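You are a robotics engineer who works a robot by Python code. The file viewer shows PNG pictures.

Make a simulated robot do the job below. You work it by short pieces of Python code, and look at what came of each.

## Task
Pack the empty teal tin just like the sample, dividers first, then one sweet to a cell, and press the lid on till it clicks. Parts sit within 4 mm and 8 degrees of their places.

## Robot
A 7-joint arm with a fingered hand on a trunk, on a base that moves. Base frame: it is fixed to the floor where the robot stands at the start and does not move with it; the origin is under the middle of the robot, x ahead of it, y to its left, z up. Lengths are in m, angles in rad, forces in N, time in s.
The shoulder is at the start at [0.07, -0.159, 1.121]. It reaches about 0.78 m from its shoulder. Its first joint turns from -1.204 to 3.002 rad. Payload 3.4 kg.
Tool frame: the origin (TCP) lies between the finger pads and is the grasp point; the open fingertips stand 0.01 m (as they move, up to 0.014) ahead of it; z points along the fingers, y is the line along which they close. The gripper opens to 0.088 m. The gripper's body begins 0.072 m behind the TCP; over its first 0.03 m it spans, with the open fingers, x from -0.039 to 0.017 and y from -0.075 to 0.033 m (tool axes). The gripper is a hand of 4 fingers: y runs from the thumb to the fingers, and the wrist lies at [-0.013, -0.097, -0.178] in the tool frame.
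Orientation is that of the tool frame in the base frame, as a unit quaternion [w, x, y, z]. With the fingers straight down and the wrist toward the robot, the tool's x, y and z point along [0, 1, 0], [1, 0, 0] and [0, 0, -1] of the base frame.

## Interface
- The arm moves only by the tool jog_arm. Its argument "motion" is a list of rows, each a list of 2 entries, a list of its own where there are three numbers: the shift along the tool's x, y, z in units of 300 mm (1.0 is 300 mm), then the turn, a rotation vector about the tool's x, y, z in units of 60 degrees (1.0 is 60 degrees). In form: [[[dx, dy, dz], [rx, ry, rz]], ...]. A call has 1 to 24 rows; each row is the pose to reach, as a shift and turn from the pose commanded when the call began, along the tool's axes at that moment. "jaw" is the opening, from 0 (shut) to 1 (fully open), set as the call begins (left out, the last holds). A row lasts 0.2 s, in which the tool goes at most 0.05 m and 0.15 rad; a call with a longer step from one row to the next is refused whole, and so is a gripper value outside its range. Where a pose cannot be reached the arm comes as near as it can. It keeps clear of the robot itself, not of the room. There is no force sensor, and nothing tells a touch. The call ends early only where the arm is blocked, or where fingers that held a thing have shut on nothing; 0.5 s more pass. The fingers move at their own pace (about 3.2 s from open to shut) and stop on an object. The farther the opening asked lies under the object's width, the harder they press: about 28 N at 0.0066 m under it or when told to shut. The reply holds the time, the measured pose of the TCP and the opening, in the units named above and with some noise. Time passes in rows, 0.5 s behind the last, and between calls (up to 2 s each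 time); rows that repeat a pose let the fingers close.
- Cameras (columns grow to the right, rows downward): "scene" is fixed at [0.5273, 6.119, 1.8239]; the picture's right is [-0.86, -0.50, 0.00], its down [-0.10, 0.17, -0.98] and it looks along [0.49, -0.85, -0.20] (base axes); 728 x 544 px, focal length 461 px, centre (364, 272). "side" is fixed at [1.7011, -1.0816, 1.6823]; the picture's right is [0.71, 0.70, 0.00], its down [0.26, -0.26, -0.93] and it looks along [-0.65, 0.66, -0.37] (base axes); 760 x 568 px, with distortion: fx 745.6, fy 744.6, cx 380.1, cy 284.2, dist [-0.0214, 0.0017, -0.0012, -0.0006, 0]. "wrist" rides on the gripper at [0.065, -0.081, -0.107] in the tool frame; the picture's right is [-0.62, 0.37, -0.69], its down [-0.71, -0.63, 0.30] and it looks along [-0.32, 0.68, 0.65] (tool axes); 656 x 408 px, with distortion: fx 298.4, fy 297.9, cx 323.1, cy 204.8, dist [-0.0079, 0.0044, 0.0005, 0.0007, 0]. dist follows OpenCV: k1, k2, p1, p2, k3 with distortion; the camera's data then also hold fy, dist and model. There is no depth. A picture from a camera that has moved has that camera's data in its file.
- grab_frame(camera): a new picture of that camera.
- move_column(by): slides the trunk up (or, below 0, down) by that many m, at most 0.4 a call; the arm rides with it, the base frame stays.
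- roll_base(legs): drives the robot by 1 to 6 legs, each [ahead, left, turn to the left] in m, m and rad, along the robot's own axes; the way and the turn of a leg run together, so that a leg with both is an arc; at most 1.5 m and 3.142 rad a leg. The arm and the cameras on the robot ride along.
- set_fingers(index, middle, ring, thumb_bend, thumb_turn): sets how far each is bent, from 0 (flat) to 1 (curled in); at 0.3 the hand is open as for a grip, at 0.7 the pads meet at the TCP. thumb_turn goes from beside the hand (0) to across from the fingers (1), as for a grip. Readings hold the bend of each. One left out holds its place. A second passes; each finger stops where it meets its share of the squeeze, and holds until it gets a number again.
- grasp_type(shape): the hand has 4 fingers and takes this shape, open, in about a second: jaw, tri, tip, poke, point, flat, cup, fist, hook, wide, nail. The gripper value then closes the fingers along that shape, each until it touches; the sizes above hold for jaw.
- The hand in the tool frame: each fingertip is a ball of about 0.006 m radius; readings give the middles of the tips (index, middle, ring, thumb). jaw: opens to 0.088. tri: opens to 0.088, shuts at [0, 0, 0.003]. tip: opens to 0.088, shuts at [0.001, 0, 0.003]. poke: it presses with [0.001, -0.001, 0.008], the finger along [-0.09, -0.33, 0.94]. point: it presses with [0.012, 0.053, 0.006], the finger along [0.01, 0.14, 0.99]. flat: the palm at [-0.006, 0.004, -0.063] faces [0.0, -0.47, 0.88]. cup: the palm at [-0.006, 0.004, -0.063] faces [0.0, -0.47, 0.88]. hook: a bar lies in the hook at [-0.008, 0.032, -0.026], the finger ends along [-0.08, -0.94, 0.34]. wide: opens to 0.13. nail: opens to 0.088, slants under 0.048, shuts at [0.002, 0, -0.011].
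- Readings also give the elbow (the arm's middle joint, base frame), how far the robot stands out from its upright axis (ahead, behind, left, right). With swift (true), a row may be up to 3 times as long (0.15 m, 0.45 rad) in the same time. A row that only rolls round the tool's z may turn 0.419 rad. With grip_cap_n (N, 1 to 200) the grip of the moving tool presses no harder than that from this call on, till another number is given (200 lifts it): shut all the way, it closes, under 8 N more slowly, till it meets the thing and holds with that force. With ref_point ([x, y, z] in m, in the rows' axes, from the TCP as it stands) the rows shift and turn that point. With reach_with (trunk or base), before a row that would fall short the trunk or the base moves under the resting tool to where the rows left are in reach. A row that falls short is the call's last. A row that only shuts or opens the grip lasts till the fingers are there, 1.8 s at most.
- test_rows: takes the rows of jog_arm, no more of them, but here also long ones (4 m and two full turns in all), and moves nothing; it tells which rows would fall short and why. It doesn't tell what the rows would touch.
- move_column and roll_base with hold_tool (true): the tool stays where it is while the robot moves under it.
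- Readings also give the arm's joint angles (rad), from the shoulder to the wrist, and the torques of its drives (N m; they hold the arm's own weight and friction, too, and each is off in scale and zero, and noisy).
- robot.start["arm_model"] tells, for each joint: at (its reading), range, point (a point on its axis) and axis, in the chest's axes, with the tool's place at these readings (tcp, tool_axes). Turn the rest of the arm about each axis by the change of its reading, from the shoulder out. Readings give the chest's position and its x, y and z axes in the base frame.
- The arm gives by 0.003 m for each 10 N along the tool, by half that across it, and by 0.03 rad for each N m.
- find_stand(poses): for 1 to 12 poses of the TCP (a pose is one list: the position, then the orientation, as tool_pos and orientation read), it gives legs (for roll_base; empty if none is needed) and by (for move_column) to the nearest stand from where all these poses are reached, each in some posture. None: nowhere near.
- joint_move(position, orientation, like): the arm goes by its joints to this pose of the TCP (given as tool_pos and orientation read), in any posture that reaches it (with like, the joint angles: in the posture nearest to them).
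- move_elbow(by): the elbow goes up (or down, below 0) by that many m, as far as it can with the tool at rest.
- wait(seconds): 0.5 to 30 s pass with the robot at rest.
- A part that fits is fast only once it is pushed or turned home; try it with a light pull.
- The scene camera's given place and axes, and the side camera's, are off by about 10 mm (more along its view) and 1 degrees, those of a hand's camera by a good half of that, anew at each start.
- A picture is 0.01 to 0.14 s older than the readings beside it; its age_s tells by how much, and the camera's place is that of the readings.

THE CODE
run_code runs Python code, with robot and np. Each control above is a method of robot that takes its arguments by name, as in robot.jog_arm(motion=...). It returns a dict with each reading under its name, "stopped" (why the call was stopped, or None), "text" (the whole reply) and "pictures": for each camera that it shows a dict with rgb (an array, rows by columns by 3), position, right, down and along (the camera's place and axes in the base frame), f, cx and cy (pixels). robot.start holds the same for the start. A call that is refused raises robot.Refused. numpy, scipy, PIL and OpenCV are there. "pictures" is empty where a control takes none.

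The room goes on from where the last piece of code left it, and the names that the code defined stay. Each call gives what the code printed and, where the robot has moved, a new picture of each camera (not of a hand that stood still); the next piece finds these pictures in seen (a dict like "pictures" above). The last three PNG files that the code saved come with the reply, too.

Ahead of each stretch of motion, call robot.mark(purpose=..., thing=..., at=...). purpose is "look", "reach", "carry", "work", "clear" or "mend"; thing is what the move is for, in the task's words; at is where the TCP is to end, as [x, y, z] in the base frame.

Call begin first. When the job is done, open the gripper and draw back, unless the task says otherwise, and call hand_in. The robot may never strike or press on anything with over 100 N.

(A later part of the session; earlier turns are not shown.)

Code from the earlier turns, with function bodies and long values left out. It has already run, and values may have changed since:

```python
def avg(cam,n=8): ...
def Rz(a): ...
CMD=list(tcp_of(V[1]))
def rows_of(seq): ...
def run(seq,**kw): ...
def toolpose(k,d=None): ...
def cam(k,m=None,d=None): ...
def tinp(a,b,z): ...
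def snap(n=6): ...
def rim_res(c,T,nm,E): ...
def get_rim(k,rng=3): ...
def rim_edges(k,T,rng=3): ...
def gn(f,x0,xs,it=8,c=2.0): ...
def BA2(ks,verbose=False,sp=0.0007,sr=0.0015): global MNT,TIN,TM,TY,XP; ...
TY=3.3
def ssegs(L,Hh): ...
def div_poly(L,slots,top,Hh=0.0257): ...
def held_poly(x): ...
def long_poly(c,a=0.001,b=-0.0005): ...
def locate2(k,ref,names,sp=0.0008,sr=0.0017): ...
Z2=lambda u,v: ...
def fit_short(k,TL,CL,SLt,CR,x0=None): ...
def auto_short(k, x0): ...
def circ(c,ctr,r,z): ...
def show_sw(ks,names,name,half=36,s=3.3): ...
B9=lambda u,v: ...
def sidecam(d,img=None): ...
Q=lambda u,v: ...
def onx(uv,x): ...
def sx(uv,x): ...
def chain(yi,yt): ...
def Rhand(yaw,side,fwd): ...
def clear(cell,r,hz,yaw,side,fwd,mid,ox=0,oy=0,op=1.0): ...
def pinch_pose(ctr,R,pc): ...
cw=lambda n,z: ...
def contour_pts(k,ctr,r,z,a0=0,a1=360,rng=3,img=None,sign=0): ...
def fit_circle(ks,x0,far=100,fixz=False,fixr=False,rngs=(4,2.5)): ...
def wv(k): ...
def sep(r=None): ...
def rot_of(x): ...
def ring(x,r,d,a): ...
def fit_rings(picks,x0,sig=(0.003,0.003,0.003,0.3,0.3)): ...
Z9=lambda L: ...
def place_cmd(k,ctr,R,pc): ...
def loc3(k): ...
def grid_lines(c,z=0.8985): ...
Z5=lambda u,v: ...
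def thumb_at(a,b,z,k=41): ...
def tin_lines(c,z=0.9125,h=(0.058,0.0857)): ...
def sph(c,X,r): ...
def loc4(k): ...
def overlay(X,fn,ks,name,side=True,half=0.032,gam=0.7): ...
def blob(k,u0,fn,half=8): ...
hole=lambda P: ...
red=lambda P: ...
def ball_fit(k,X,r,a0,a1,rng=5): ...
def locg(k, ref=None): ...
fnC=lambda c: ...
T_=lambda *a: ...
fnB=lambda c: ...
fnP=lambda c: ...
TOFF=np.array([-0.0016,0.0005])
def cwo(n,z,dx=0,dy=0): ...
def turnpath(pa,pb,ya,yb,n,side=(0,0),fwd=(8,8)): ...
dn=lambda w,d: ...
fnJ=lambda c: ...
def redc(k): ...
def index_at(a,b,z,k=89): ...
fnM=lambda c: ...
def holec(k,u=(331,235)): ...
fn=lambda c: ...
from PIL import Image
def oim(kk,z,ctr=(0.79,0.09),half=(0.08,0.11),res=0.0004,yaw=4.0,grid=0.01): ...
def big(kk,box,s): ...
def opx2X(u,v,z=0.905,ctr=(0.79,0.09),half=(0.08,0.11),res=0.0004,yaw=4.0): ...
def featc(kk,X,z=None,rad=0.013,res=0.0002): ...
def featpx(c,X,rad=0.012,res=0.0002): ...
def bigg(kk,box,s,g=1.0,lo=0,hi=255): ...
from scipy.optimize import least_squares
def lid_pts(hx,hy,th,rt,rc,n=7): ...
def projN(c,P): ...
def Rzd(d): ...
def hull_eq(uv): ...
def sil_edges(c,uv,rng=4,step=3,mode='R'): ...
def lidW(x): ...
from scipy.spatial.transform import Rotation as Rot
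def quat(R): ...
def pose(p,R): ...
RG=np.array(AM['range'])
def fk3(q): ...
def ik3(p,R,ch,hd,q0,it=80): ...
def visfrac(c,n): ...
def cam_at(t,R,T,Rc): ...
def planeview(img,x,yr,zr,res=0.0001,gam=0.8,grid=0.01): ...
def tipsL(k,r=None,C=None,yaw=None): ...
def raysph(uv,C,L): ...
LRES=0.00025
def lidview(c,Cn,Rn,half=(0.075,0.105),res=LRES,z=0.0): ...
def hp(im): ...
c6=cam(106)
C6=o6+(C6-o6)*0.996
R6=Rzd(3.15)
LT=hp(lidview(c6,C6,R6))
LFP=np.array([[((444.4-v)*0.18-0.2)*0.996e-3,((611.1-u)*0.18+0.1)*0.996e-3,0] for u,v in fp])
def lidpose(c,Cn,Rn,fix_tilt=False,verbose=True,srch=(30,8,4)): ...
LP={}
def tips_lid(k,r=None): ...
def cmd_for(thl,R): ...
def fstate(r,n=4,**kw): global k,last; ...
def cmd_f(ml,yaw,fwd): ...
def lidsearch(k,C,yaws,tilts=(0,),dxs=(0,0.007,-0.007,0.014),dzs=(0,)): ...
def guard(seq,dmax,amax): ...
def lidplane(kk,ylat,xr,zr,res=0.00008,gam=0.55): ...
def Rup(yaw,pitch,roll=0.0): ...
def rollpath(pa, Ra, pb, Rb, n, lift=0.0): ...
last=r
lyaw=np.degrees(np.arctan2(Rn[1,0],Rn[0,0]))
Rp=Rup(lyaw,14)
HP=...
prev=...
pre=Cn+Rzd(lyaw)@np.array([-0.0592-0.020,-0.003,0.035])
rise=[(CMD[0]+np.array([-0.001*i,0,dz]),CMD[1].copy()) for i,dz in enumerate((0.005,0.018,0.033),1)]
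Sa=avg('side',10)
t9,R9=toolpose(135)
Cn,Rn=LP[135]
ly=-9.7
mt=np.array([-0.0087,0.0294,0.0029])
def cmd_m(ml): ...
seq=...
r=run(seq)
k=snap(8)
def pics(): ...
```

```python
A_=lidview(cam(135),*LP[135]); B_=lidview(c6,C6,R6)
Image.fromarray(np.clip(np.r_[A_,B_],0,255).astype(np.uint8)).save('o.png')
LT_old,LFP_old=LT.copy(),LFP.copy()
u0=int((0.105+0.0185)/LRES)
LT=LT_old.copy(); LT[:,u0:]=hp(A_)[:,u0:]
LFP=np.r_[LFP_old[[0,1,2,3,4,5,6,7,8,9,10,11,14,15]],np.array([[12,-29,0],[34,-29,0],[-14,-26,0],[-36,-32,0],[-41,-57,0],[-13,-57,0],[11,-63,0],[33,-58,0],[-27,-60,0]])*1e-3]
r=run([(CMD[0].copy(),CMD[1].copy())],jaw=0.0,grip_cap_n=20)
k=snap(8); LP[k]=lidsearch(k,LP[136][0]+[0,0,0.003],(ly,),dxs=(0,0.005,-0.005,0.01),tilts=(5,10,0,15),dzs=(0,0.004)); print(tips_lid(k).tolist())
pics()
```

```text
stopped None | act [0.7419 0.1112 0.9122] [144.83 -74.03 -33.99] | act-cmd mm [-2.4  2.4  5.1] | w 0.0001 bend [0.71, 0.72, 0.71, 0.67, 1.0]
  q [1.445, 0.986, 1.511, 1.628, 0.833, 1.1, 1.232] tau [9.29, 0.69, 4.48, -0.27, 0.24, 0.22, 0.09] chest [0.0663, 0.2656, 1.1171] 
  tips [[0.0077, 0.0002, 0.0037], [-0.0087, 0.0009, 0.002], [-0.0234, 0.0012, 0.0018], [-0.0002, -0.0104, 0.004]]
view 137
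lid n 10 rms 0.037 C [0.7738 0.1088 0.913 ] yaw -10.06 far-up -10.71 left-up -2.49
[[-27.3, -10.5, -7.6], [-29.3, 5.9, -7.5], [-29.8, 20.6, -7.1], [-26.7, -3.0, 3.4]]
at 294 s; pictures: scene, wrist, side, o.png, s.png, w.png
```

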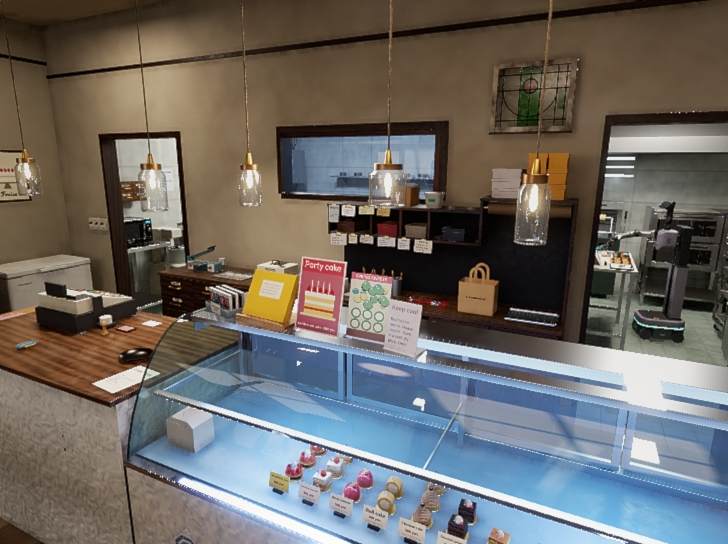

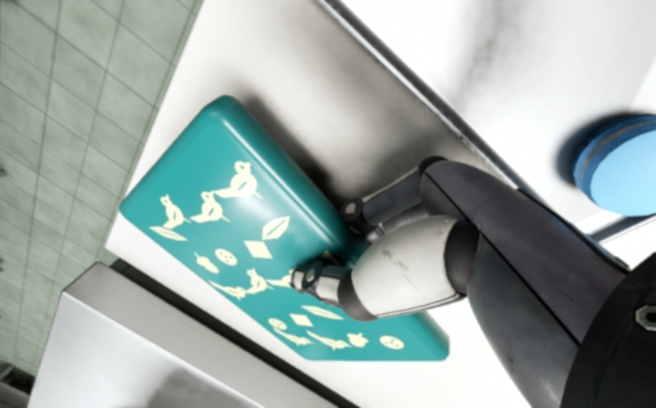

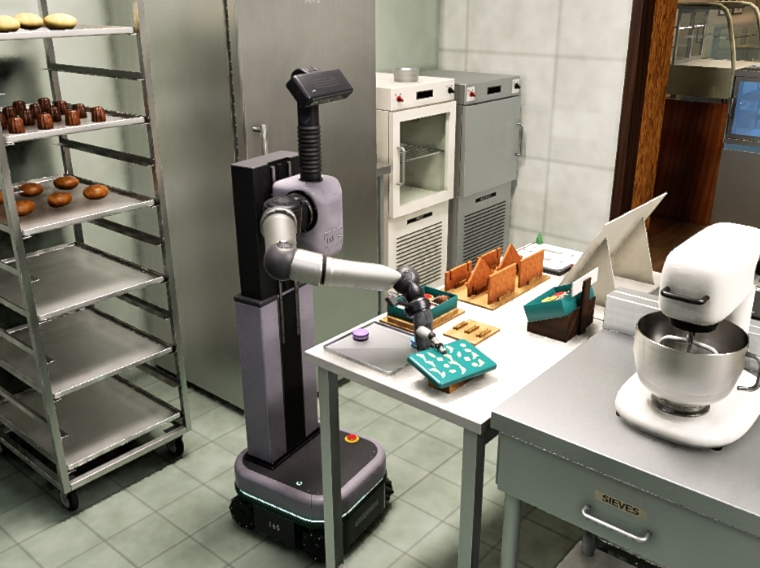

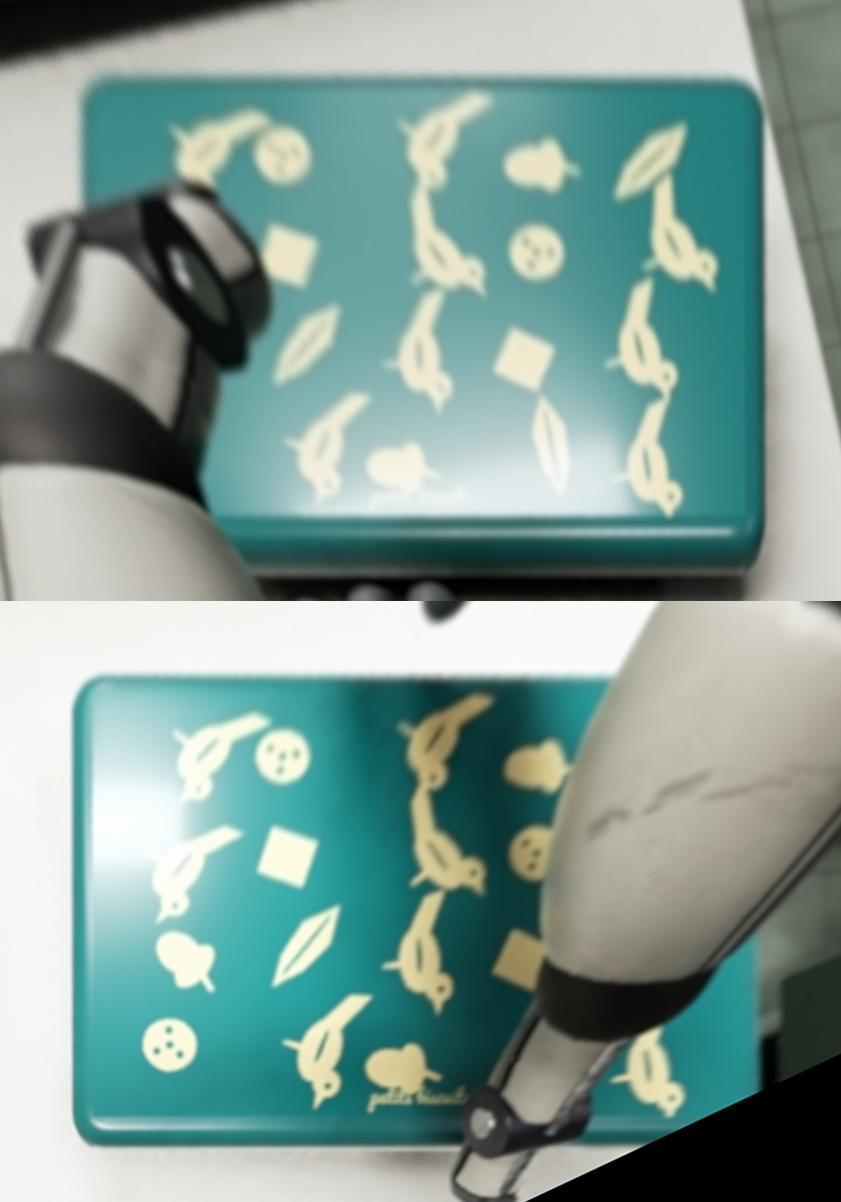

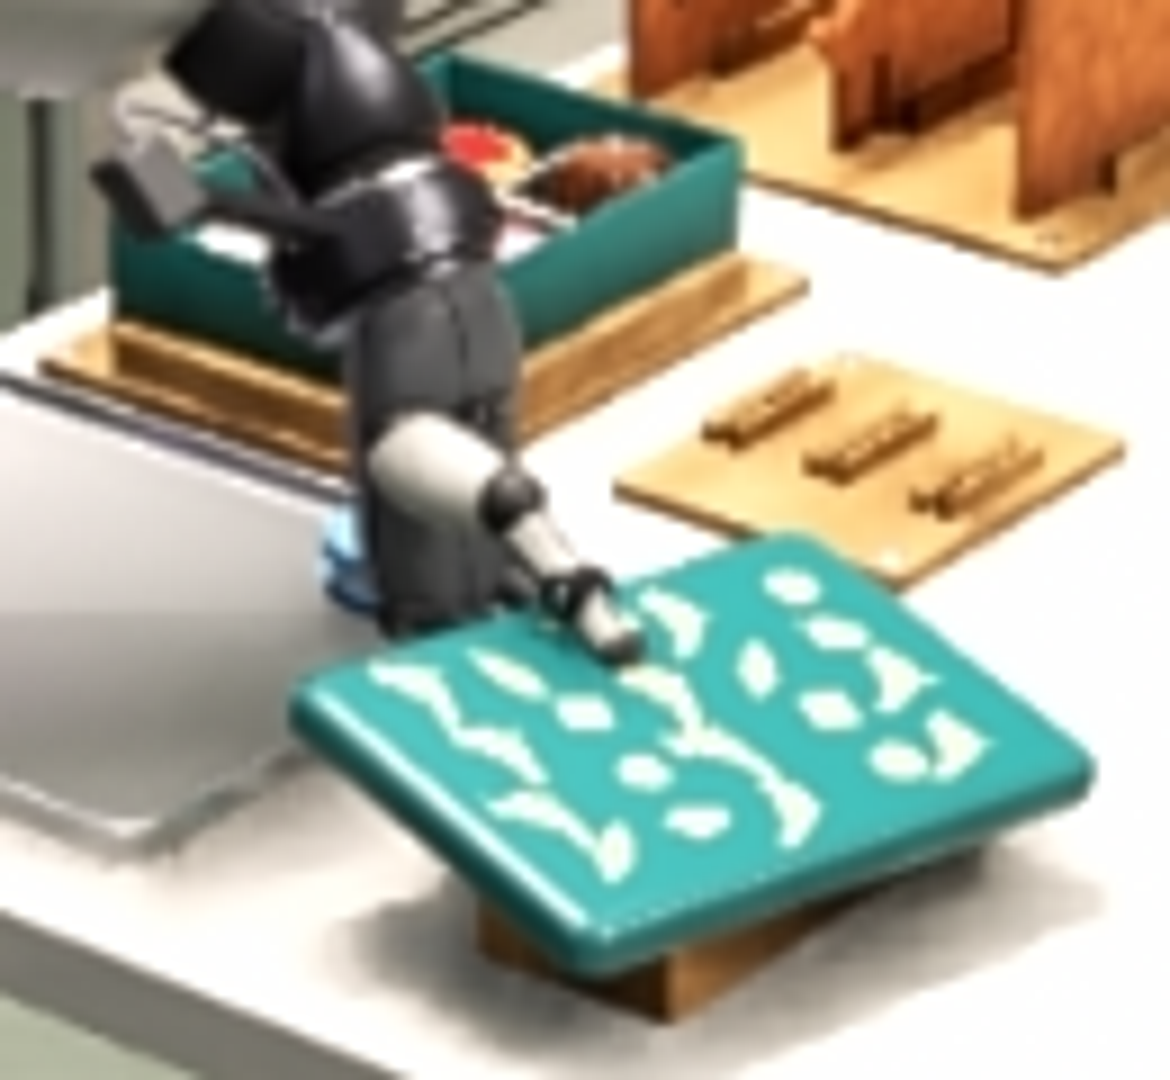

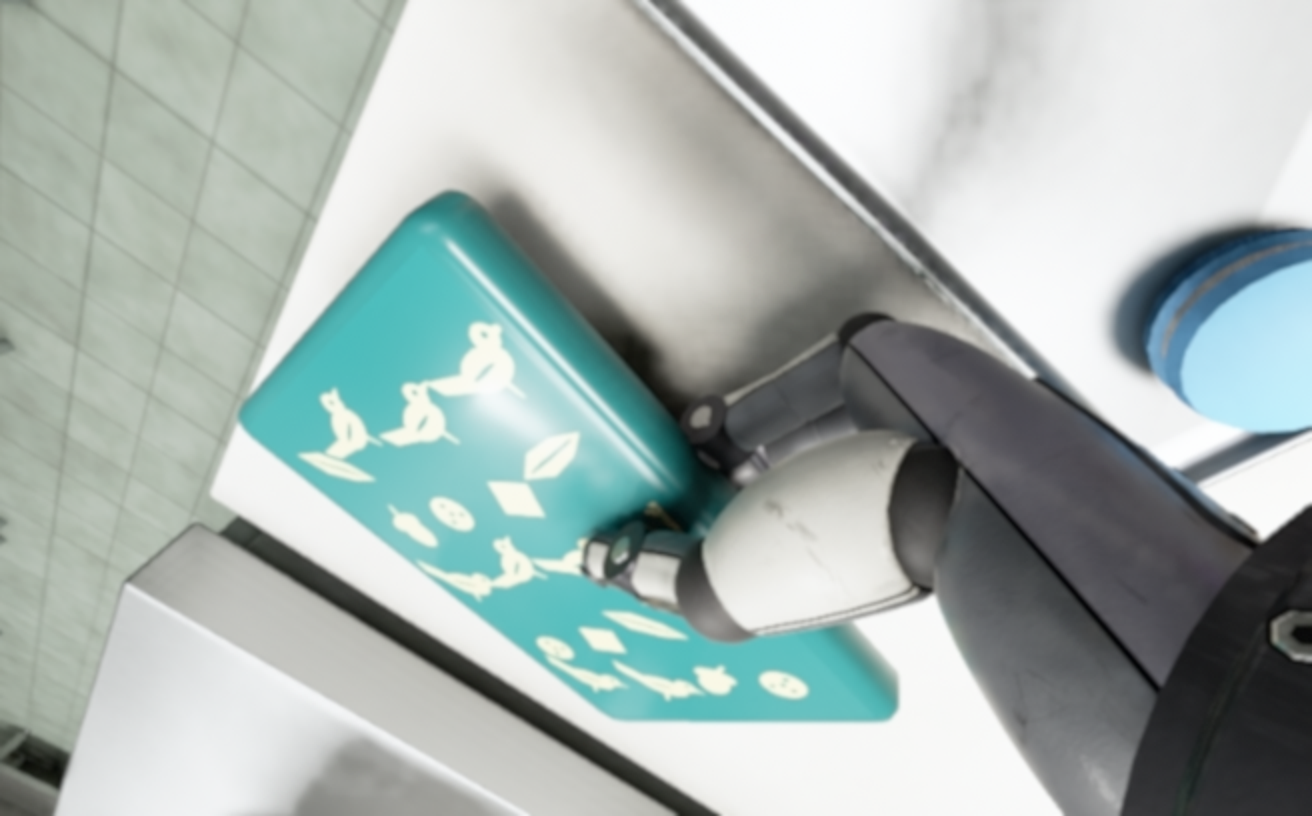

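```python
robot.mark(purpose='carry',thing='lid',at=[0.475,0.323,0.94])
print(np.degrees(np.linalg.norm(Rot.from_matrix(CMD[1]@Rup(lyaw,14).T).as_rotvec())))
seq=[(CMD[0]+np.array([dx,dy,dz]),Rup(lyaw+dyaw,th_)) for dx,dy,dz,th_,dyaw in [(0,0,0.003,14,0),(0,0,0.009,13.5,0),(0,0,0.018,12,0),(0,0,0.029,10,0),(0,0,0.04,8,0),(0,0,0.05,6,0),(0,0,0.057,5,0),(0,0,0.06,5,0)]]
guard(seq,0.07,11)
r=run(seq)
k=snap(8)
def carry_guess(kp,k):
    t0,R0_=toolpose(kp); t1,R1=toolpose(k); M=R1@R0_.T
    return t1+M@(LP[kp][0]-t0), M@LP[kp][1]
def lid_in_hand(kp,k,angs=(0,4,8,12,16,22,-4)):
    Cg,Rg_=carry_guess(kp,k); pv=Cg+Rg_@np.array([-0.028,0,0]); c=cam(k)
    for a in angs:
        Ra=Rg_@Rot.from_rotvec([0,np.radians(a),0]).as_matrix()
        try: return lidpose(c,pv-Ra@np.array([-0.028,0,0]),Ra,srch=(34,20,8,4))
        except Exception as e: pass
LP[k]=lid_in_hand(137,k); print(tips_lid(k).tolist())
pics()
```

```text
1.704791588409222e-14
stopped None | act [0.7411 0.112  0.9703] [117.31 -79.41 -62.18] | act-cmd mm [-3.2  3.2  3.2] | w 0.0001 bend [0.7, 0.72, 0.72, 0.68, 1.0]
  q [1.518, 1.037, 1.522, 1.747, 0.723, 1.154, 1.3] tau [11.77, -0.62, 6.29, -0.5, -0.42, 0.02, -0.06] chest [0.0667, 0.2655, 1.1171] 
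  tips [[0.0025, 0.0042, 0.0037], [-0.0093, 0.0019, 0.0023], [-0.0217, -0.0011, -0.0014], [0.002, -0.0082, 0.0031]]
view 138
Traceback (most recent call last):
  File "code204", line 16, in <module>
    LP[k]=lid_in_hand(137,k); print(tips_lid(k).tolist())
                                    ~~~~~~~~^^^
  File "code172", line 39, in tips_lid
    r=last if r is None else r; t,R=toolpose(k); Cn,Rn=LP[k]
                                                 ^^^^^
TypeError: cannot unpack non-iterable NoneType object
at 296 s; pictures: scene, wrist, side
```

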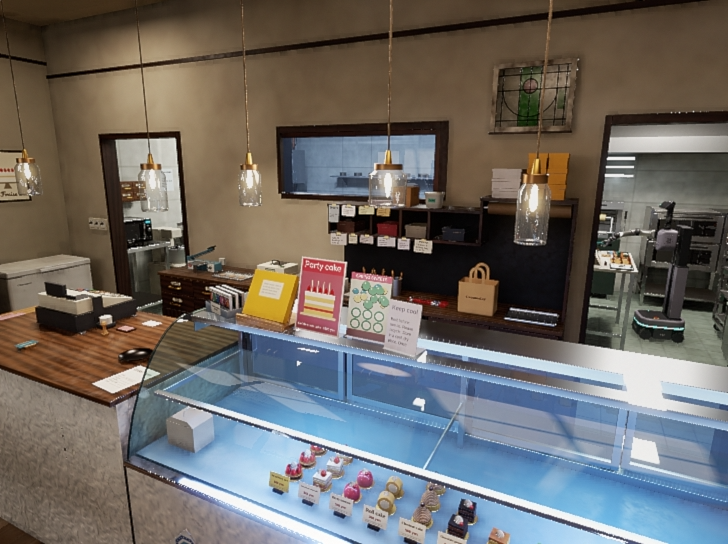

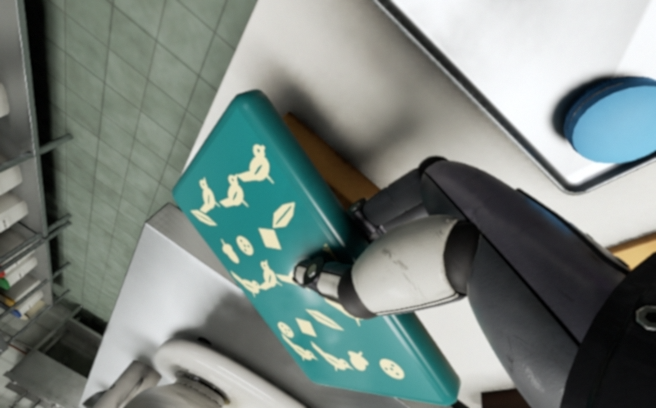

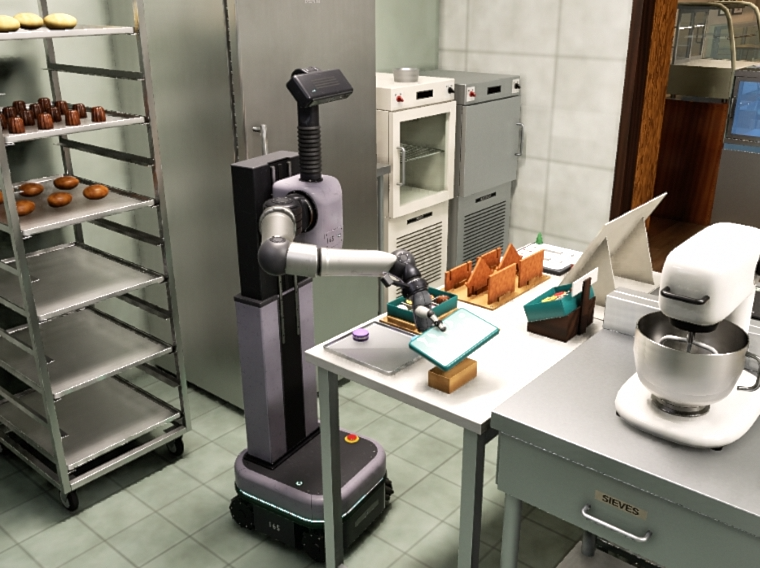

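```python
del LP[138]
def lid_in_hand(kp,k,angs=(0,5,10,15,20,-5),rolls=(0,6,12,-6,18),yaws=(0,)):
    Cg,Rg_=carry_guess(kp,k); pv=Cg+Rg_@np.array([-0.028,0,0]); c=cam(k)
    cand=sorted([(a,b,y_) for a in angs for b in rolls for y_ in yaws],key=lambda x:x[0]**2+x[1]**2+x[2]**2)
    for a,b,y_ in cand:
        Ra=Rg_@Rot.from_rotvec(np.radians([b,a,y_])).as_matrix()
        try:
            o=lidpose(c,pv-Ra@np.array([-0.028,0,0]),Ra,srch=(34,20,20,8,4),verbose=False)
            if np.linalg.norm(o[0]-Cg)<0.03: return lidpose(c,*o,srch=(8,4))
        except Exception as e: pass
c=cam(138)
obs=np.array([(392,370),(307,327),(286,331),(269,238),(244,245),(284,215),(228,252)],float)
P3=np.array([LFP_old[0],LFP_old[2],LFP_old[1],[-0.0145,-0.026,0],[0.012,-0.029,0],[-0.036,-0.0325,0],[0.0335,-0.029,0]])
Cg,Rg_=carry_guess(137,138)
s=least_squares(lambda x:(projN(c,P3@(Rot.from_rotvec(x[3:]).as_matrix()@Rg_).T+Cg+x[:3])-obs).ravel(),np.zeros(6))
LP[138]=lidpose(c,Cg+s.x[:3],Rot.from_rotvec(s.x[3:]).as_matrix()@Rg_,srch=(20,8,4))
k=138; print(tips_lid(k).tolist())
COR=np.array([[sx*0.0592,sy*0.0872,-0.0129] for sx,sy in [(1,1),(1,-1),(-1,-1),(-1,1)]])
print('FL FR NR NL',(COR@LP[k][1].T+LP[k][0]).round(4))
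pics()
```

```text
lid n 15 rms 0.068 C [0.7726 0.1126 0.9706] yaw -4.71 far-up -8.05 left-up 13.66
[[-27.3, -7.9, -7.0], [-27.9, 4.2, -7.5], [-30.7, 17.2, -7.7], [-28.5, -4.5, 4.9]]
FL FR NR NL [[0.8394 0.1952 0.9705]
 [0.8196 0.0269 0.9293]
 [0.7028 0.0365 0.9459]
 [0.7225 0.2048 0.9871]]
at 296 s; pictures: s.png, w.png
```

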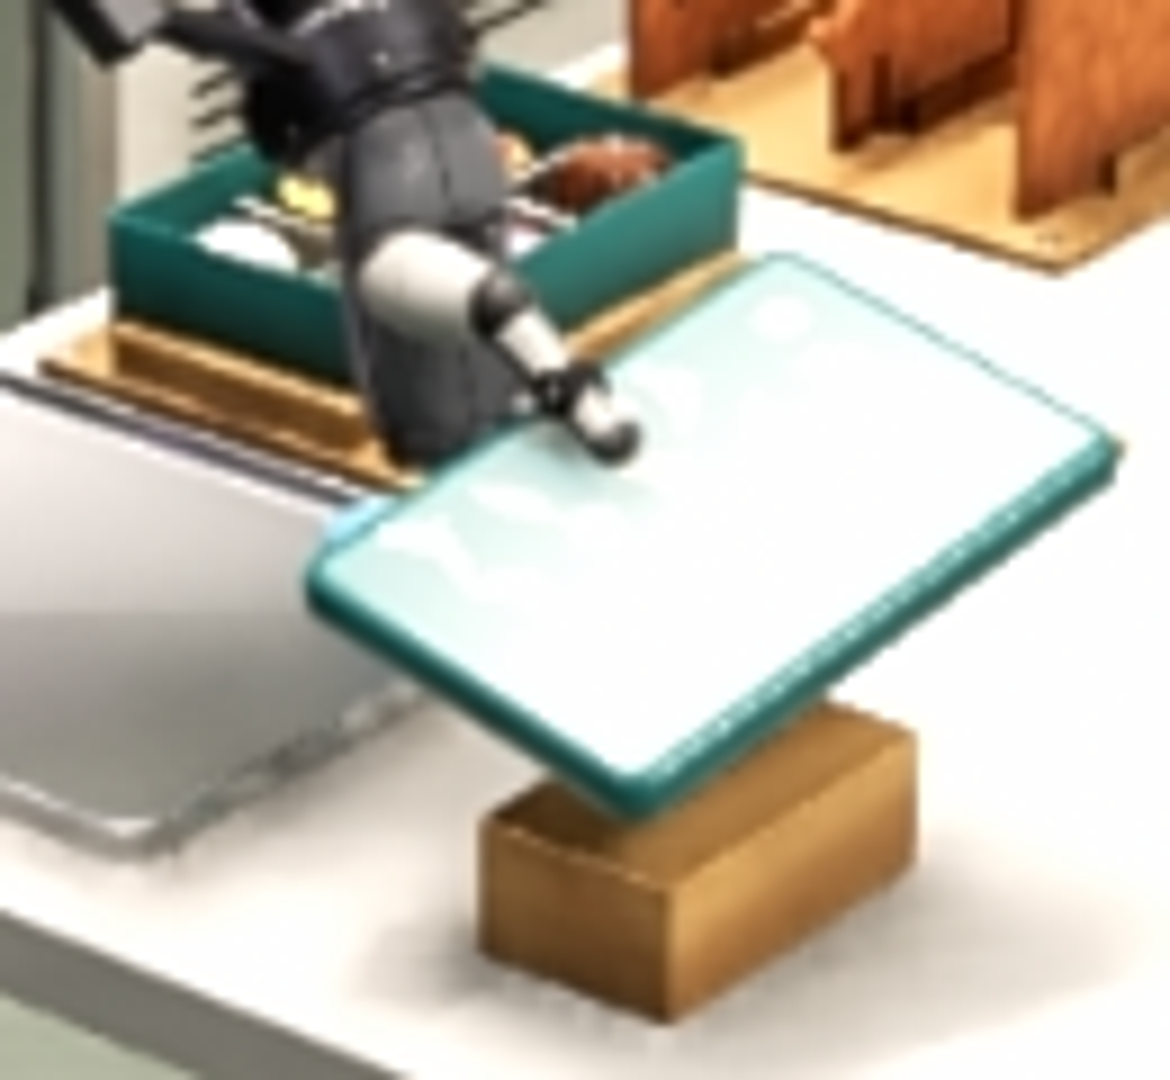

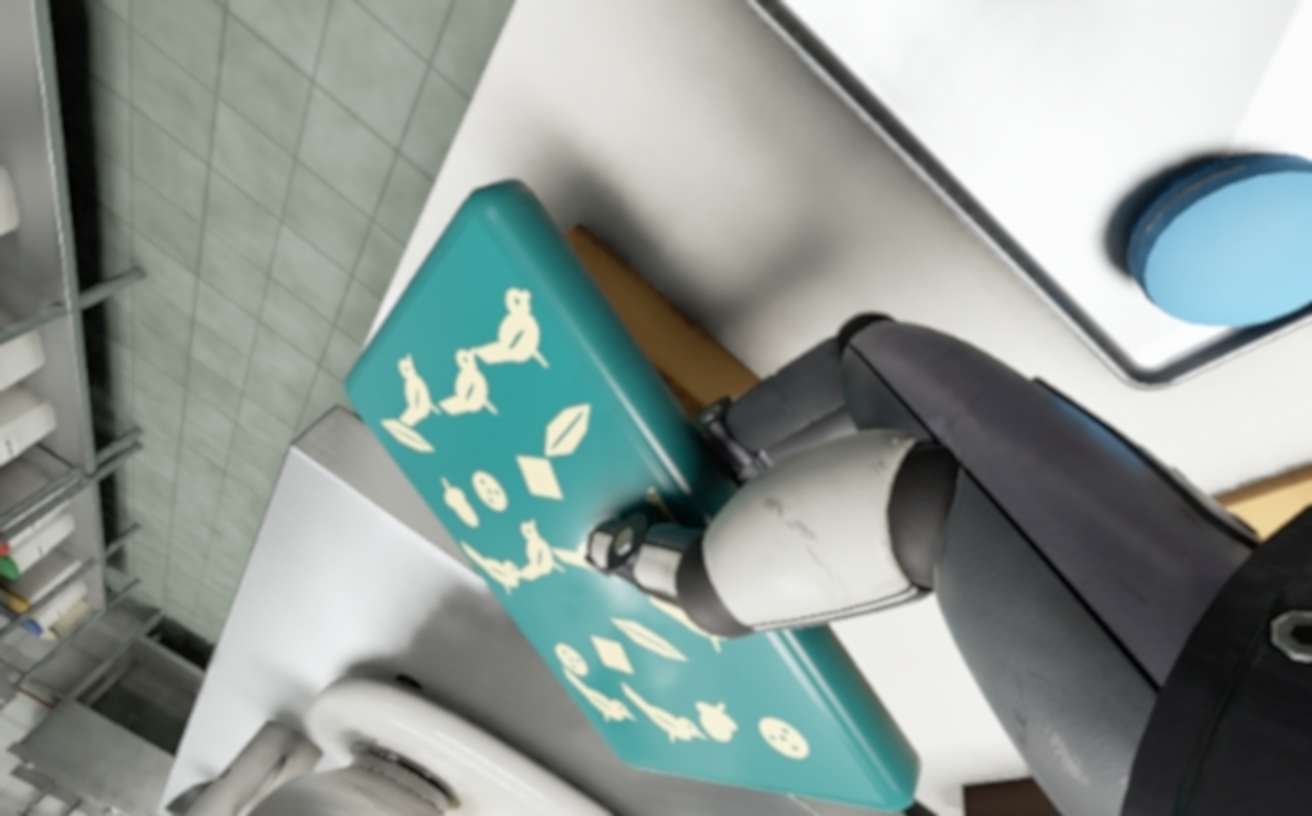

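```python
import inspect
k=snap(8)
LP[k]=lidpose(cam(k),*LP[138])
print(tips_lid(k).tolist())
pics()
Sa=avg('side',10)
Image.fromarray(np.clip(Sa['rgbf'],0,255).astype(np.uint8)).resize((1520,1136),Image.BICUBIC).save('full.png')
print(last['text'])
```

```text
view 139
lid n 15 rms 0.068 C [0.7726 0.1126 0.9706] yaw -4.71 far-up -8.05 left-up 13.66
[[-27.3, -7.9, -7.0], [-27.9, 4.2, -7.5], [-30.7, 17.2, -7.7], [-28.5, -4.5, 4.9]]
t: 296.5
tool_pos: [0.7416, 0.1104, 0.968]
orientation: [0.437, -0.475, 0.563, -0.516]
gripper_width: 0.0001
shape: wide
bend: [0.7, 0.72, 0.72, 0.68, 1.0]
fingertips: [[0.0025, 0.0042, 0.0037], [-0.0093, 0.0019, 0.0023], [-0.0217, -0.0011, -0.0014], [0.002, -0.0082, 0.0031]]
joint angles: [1.518, 1.037, 1.522, 1.747, 0.723, 1.154, 1.3]
joint torques: [11.77, -0.62, 6.29, -0.5, -0.42, 0.02, -0.06]
elbow: [0.3753, -0.0624, 1.1073]
joints allow a turn about the tool's z of: [1.571, -5.411]
trunk travel left (down, up): [-0.74, 0.1]
robot x, y, heading: [0.0598, 0.2651, 0.205]
stands out: [0.646, 0.25, 0.248, 0.452]
chest position: [0.0667, 0.2655, 1.1171]
chest axes: [[0.9789, 0.2045, -0.0008], [-0.2045, 0.9789, 0.0015], [0.001, -0.0013, 1.0]]
at 296 s; pictures: s.png, w.png, full.png
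```

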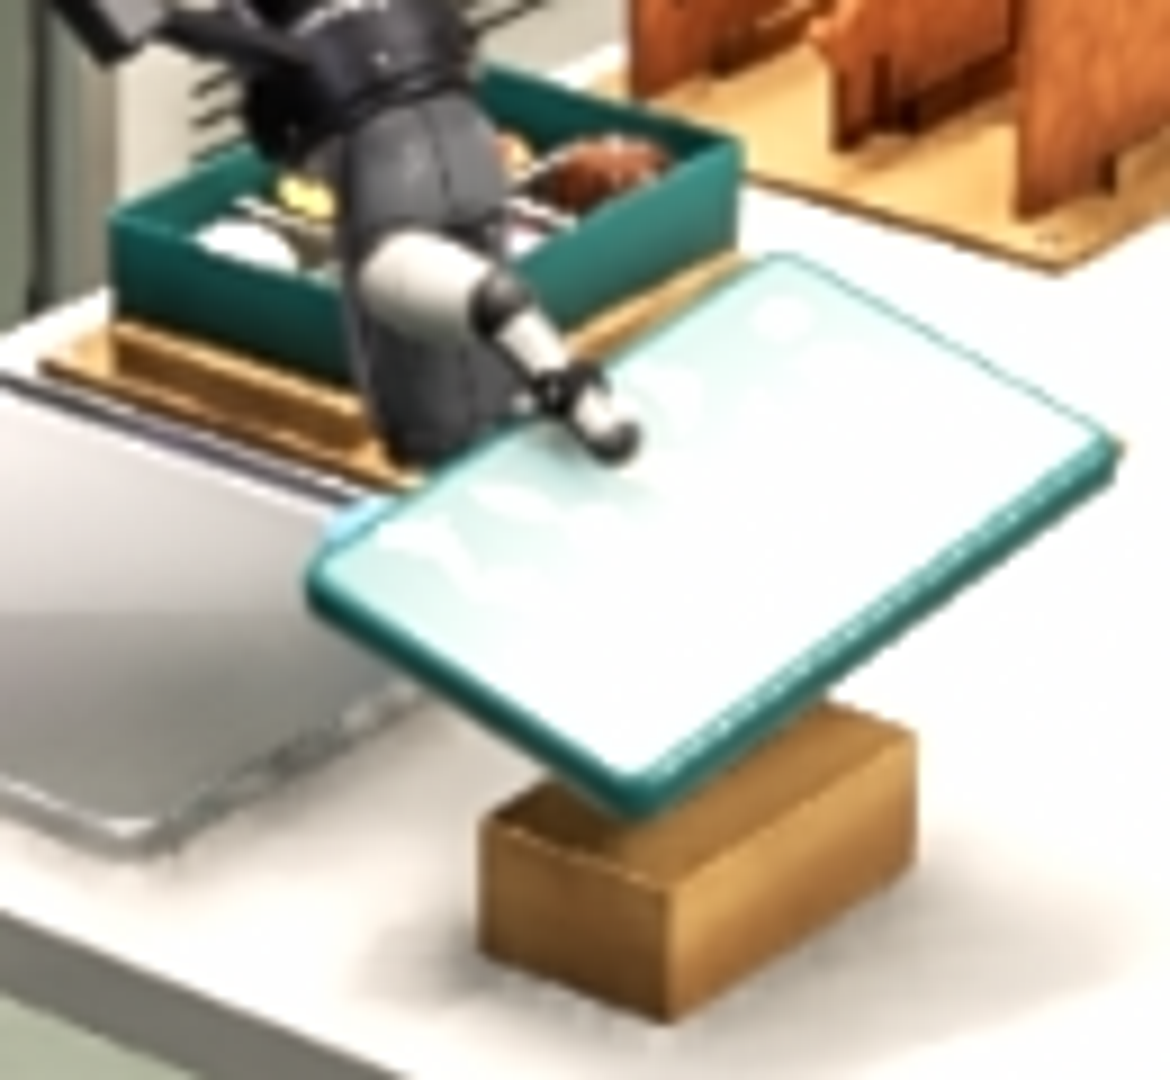

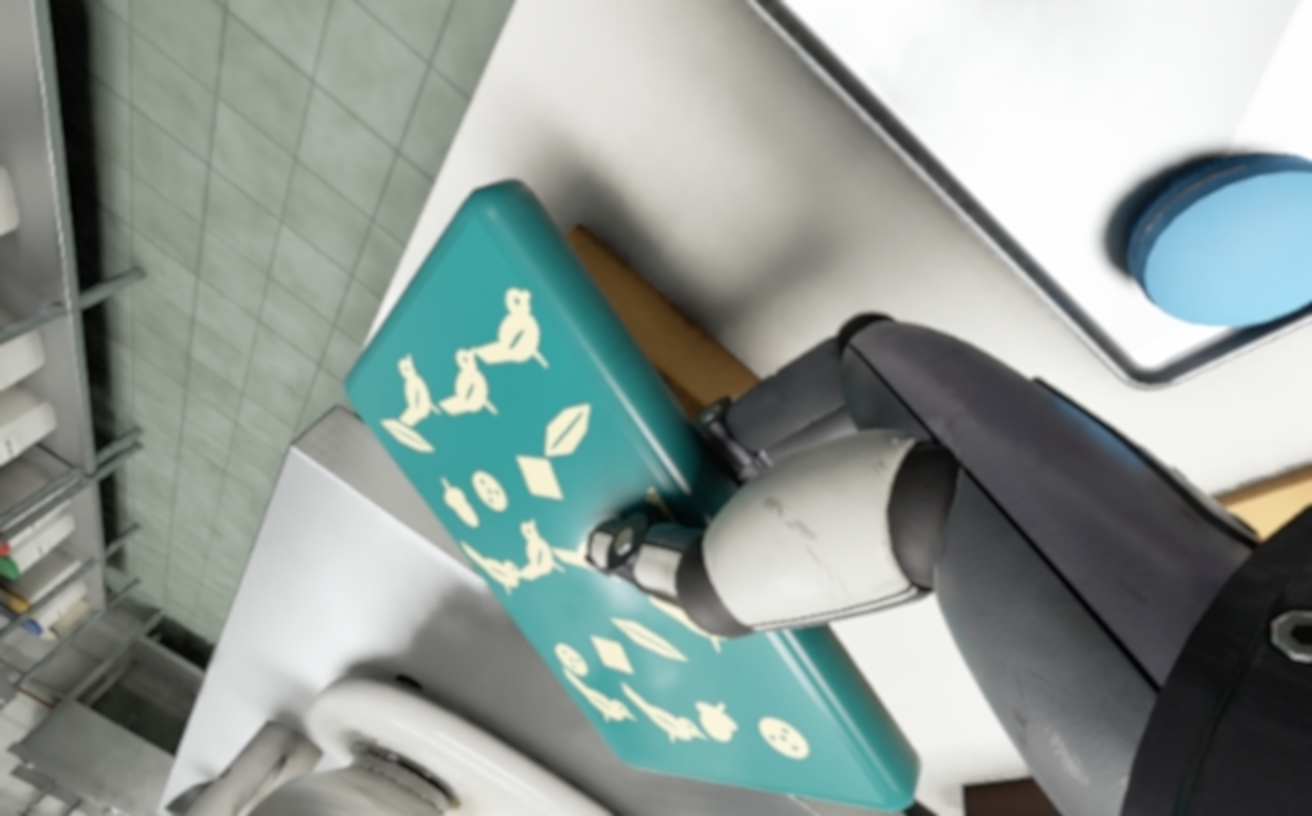

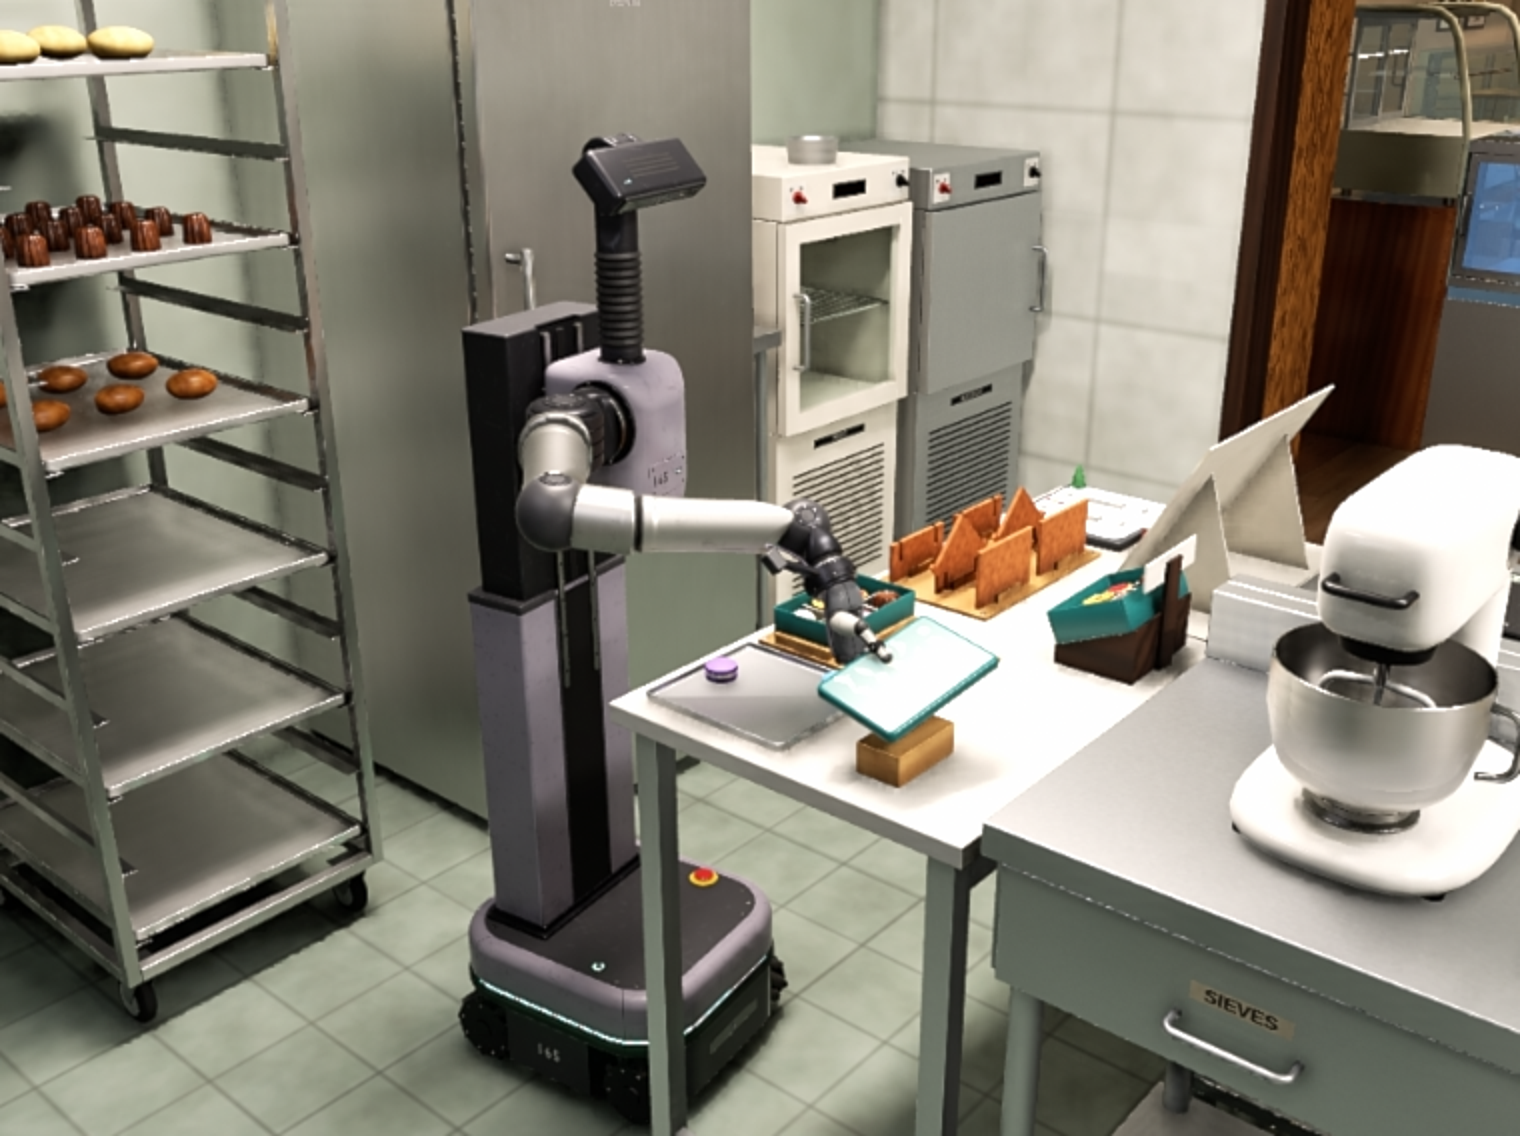

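```python
print(RG.round(2).tolist())
# floor positions of things near the base
Sc=Sa
def floor(u,v):
    d=np.array(Sc['along'])+np.array(Sc['right'])*(u-380.1)/745.6+np.array(Sc['down'])*(v-284.2)/744.6
    p=np.array(Sc['position']); return (p-d*p[2]/d[2]).round(3)
for nm,uv in dict(rackwheel=(350,912),rackwheel2=(150,1022),fridgeL=(480,815),fridgeR=(690,775),tableleg=(660,1180)).items(): print(nm,floor(uv[0]/2,uv[1]/2))
t,Rt=toolpose(139); Cl,Rl=LP[139]
LIH=(Rt.T@(Cl-t),Rt.T@Rl)
print(LIH[0].round(4),Rot.from_matrix(Rup(0,0)@LIH[1]).as_euler('ZYX',degrees=True))
TC=tinp(TOFF[0],TOFF[1],0.9125); print(TC,TY)
RT=Rz(TY)
def Ry_(d): return Rot.from_rotvec([0,np.radians(d),0]).as_matrix()
def hand_for(theta,far_x,far_z,yoff=0.0,LIH_=None):
    # lid pitched far-down by theta; its far bottom outer edge at tin x=far_x, rim+far_z
    L=LIH if LIH_ is None else LIH_
    Rl=RT@Ry_(theta); C=TC+RT@np.array([far_x,yoff,far_z])-Rl@np.array([0.0592,0,-0.0129])
    R=Rl@L[1].T; return C-R@L[0],R
def eul(R): return Rot.from_matrix(R@Rup(0,0).T).as_euler('ZYX',degrees=True).round(2)
p1,R1_=hand_for(20,0.0595,-0.008); print(p1,eul(R1_))
q0=np.array(last['joint angles'])
for db in [(-0.1,-0.05),(-0.12,0),(-0.15,0),(-0.15,0.05),(-0.18,0.05),(-0.18,0.1),(-0.2,0.15)]:
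    c2=np.array(last['chest position'])+[db[0],db[1],0]; print(db)
    for nm,(p,R) in dict(place=(p1,R1_),out=(p1+[-0.06,0,-0.02],Rup(0,35,0)),press60=(TC+[0,0,0.0],Rup(0,61,0)),press90=(TC+[0.029,0,-0.02],Rup(0,90,0))).items():
        q,e=ik3(p,R,c2,0.205,q0); print('  ',nm,q.round(2),round(e,4))
```

```text
[[-1.15, 2.97], [-0.4, 2.57], [-2.57, 2.57], [0.03, 2.51], [-2.86, 2.86], [-2.01, 2.01], [-3.0, 3.0]]
rackwheel [-0.581  0.096  0.   ]
rackwheel2 [-0.537 -0.322  0.   ]
fridgeL [-0.7    0.486  0.   ]
fridgeR [-0.505  0.924  0.   ]
tableleg [0.365 0.056 0.   ]
[-0.0058 -0.0029  0.0308] [ 4.6343  3.1489 13.2907]
[0.497  0.3264 0.9125] 3.3
[0.4751 0.3209 0.9439] [ -0.64  15.83 -14.38]
(-0.1, -0.05)
   place [1.59 0.33 1.44 1.86 0.93 1.72 1.59] 0.0
   out [1.56 0.43 1.55 1.97 1.24 1.6  1.74] 0.0
   press60 [1.44 0.26 1.77 1.21 1.52 1.74 1.15] 0.0
   press90 [ 1.62 -0.4   1.81  0.15  1.48  2.01  0.21] 0.1191
(-0.12, 0)
   place [1.6  0.51 1.42 1.95 0.9  1.66 1.52] 0.0
   out [1.55 0.62 1.55 2.04 1.23 1.57 1.64] 0.0
   press60 [1.43 0.39 1.8  1.26 1.52 1.76 1.06] 0.0
   press90 [ 1.51 -0.4   1.47  0.15  1.81  2.01  0.13] 0.1626
(-0.15, 0)
   place [1.59 0.51 1.43 1.84 0.89 1.61 1.44] 0.0
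   out [1.54 0.61 1.57 1.94 1.22 1.55 1.54] 0.0
   press60 [1.45 0.31 1.8  1.05 1.49 1.76 0.94] 0.0
   press90 [ 1.46 -0.4   0.94  0.15  2.34  2.01  0.09] 0.2073
(-0.15, 0.05)
   place [1.58 0.69 1.44 1.97 0.86 1.58 1.39] 0.0
   out [1.53 0.79 1.57 2.05 1.22 1.53 1.47] 0.0
   press60 [1.43 0.47 1.81 1.19 1.5  1.77 0.92] 0.0
   press90 [ 1.44 -0.35  1.18  0.15  1.99  2.01 -0.02] 0.1996
(-0.18, 0.05)
   place [1.57 0.66 1.45 1.85 0.86 1.53 1.31] 0.0
   out [1.52 0.76 1.59 1.93 1.22 1.51 1.38] 0.0
   press60 [1.45 0.37 1.82 0.96 1.46 1.77 0.78] 0.0
   press90 [ 1.46 -0.4   1.03  0.15  2.17  2.01 -0.09] 0.2658
(-0.18, 0.1)
   place [1.57 0.83 1.45 1.95 0.84 1.48 1.25] 0.0
   out [1.52 0.93 1.59 2.01 1.23 1.48 1.3 ] 0.0
   press60 [1.44 0.52 1.81 1.07 1.48 1.77 0.75] 0.0
   press90 [ 1.55 -0.27  1.4   0.15  1.67  2.01 -0.17] 0.2329
(-0.2, 0.15)
   place [1.56 0.97 1.46 1.93 0.84 1.39 1.13] 0.0
   out [1.52 1.06 1.58 1.98 1.26 1.42 1.14] 0.0
   press60 [1.46 0.57 1.8  0.97 1.48 1.77 0.6 ] 0.0
   press90 [ 1.68 -0.2   1.56  0.15  1.41  2.01 -0.28] 0.2323
at 296 s; pictures: none, as the robot has not moved
```

```python
p2,R2_=hand_for(20,0.0625,0.016)
robot.mark(purpose='carry',thing='lid',at=p1.round(4).tolist())
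b0=np.array(last['robot x, y, heading']); c0=np.array(last['chest position']); A0=np.array(last['chest axes']).T
r=robot.roll_base(legs=[[-0.1175,0.0244,0]]); print(r['text']); last=r
c1=np.array(r['chest position']); b1=np.array(r['robot x, y, heading'])
M=Rzd(np.degrees(b1[2]-b0[2]))
CMD[0]=np.r_[b1[:2],0]+M@(CMD[0]-np.r_[b0[:2],0]); CMD[1]=M@CMD[1]
ch=c1;hd=b1[2]
print(CMD[0],eul(CMD[1]))
k=snap(6); LP[k]=lid_in_hand(139,k); print(tips_lid(k).tolist()); print(toolpose(k)[0]-CMD[0],eul(toolpose(k)[1]))
```

```text
t: 298.1
tool_pos: [0.62, 0.1132, 0.9688]
orientation: [0.438, -0.476, 0.562, -0.516]
gripper_width: 0.0001
shape: wide
bend: [0.7, 0.72, 0.72, 0.68, 1.0]
fingertips: [[0.0034, 0.0036, 0.0033], [-0.0093, 0.0019, 0.0023], [-0.023, 0.0007, -0.0005], [0.0002, -0.0072, 0.002]]
joint angles: [1.518, 1.035, 1.522, 1.747, 0.723, 1.155, 1.3]
joint torques: [11.46, -0.38, 6.1, -0.74, -0.49, -0.1, -0.04]
elbow: [0.2546, -0.0592, 1.1045]
trunk travel left (down, up): [-0.741, 0.099]
robot x, y, heading: [-0.0582, 0.2697, 0.207]
stands out: [0.646, 0.252, 0.249, 0.452]
chest position: [-0.055, 0.2664, 1.1177]
chest axes: [[0.9782, 0.2078, -0.0001], [-0.2078, 0.9782, 0.0013], [0.0004, -0.0012, 1.0]]
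[0.6266 0.1148 0.9671] [-9.37  5.    0.  ]
view 140
lid n 14 rms 0.107 C [0.6528 0.1143 0.9711] yaw -5.40 far-up -7.83 left-up 10.62
[[-27.8, -8.7, -6.3], [-28.0, 4.1, -7.0], [-30.0, 18.0, -8.4], [-29.4, -3.5, 3.6]]
[-0.0053 -0.0013  0.0039] [-9.19  4.84 -0.03]
at 298 s; pictures: scene, wrist, side
```

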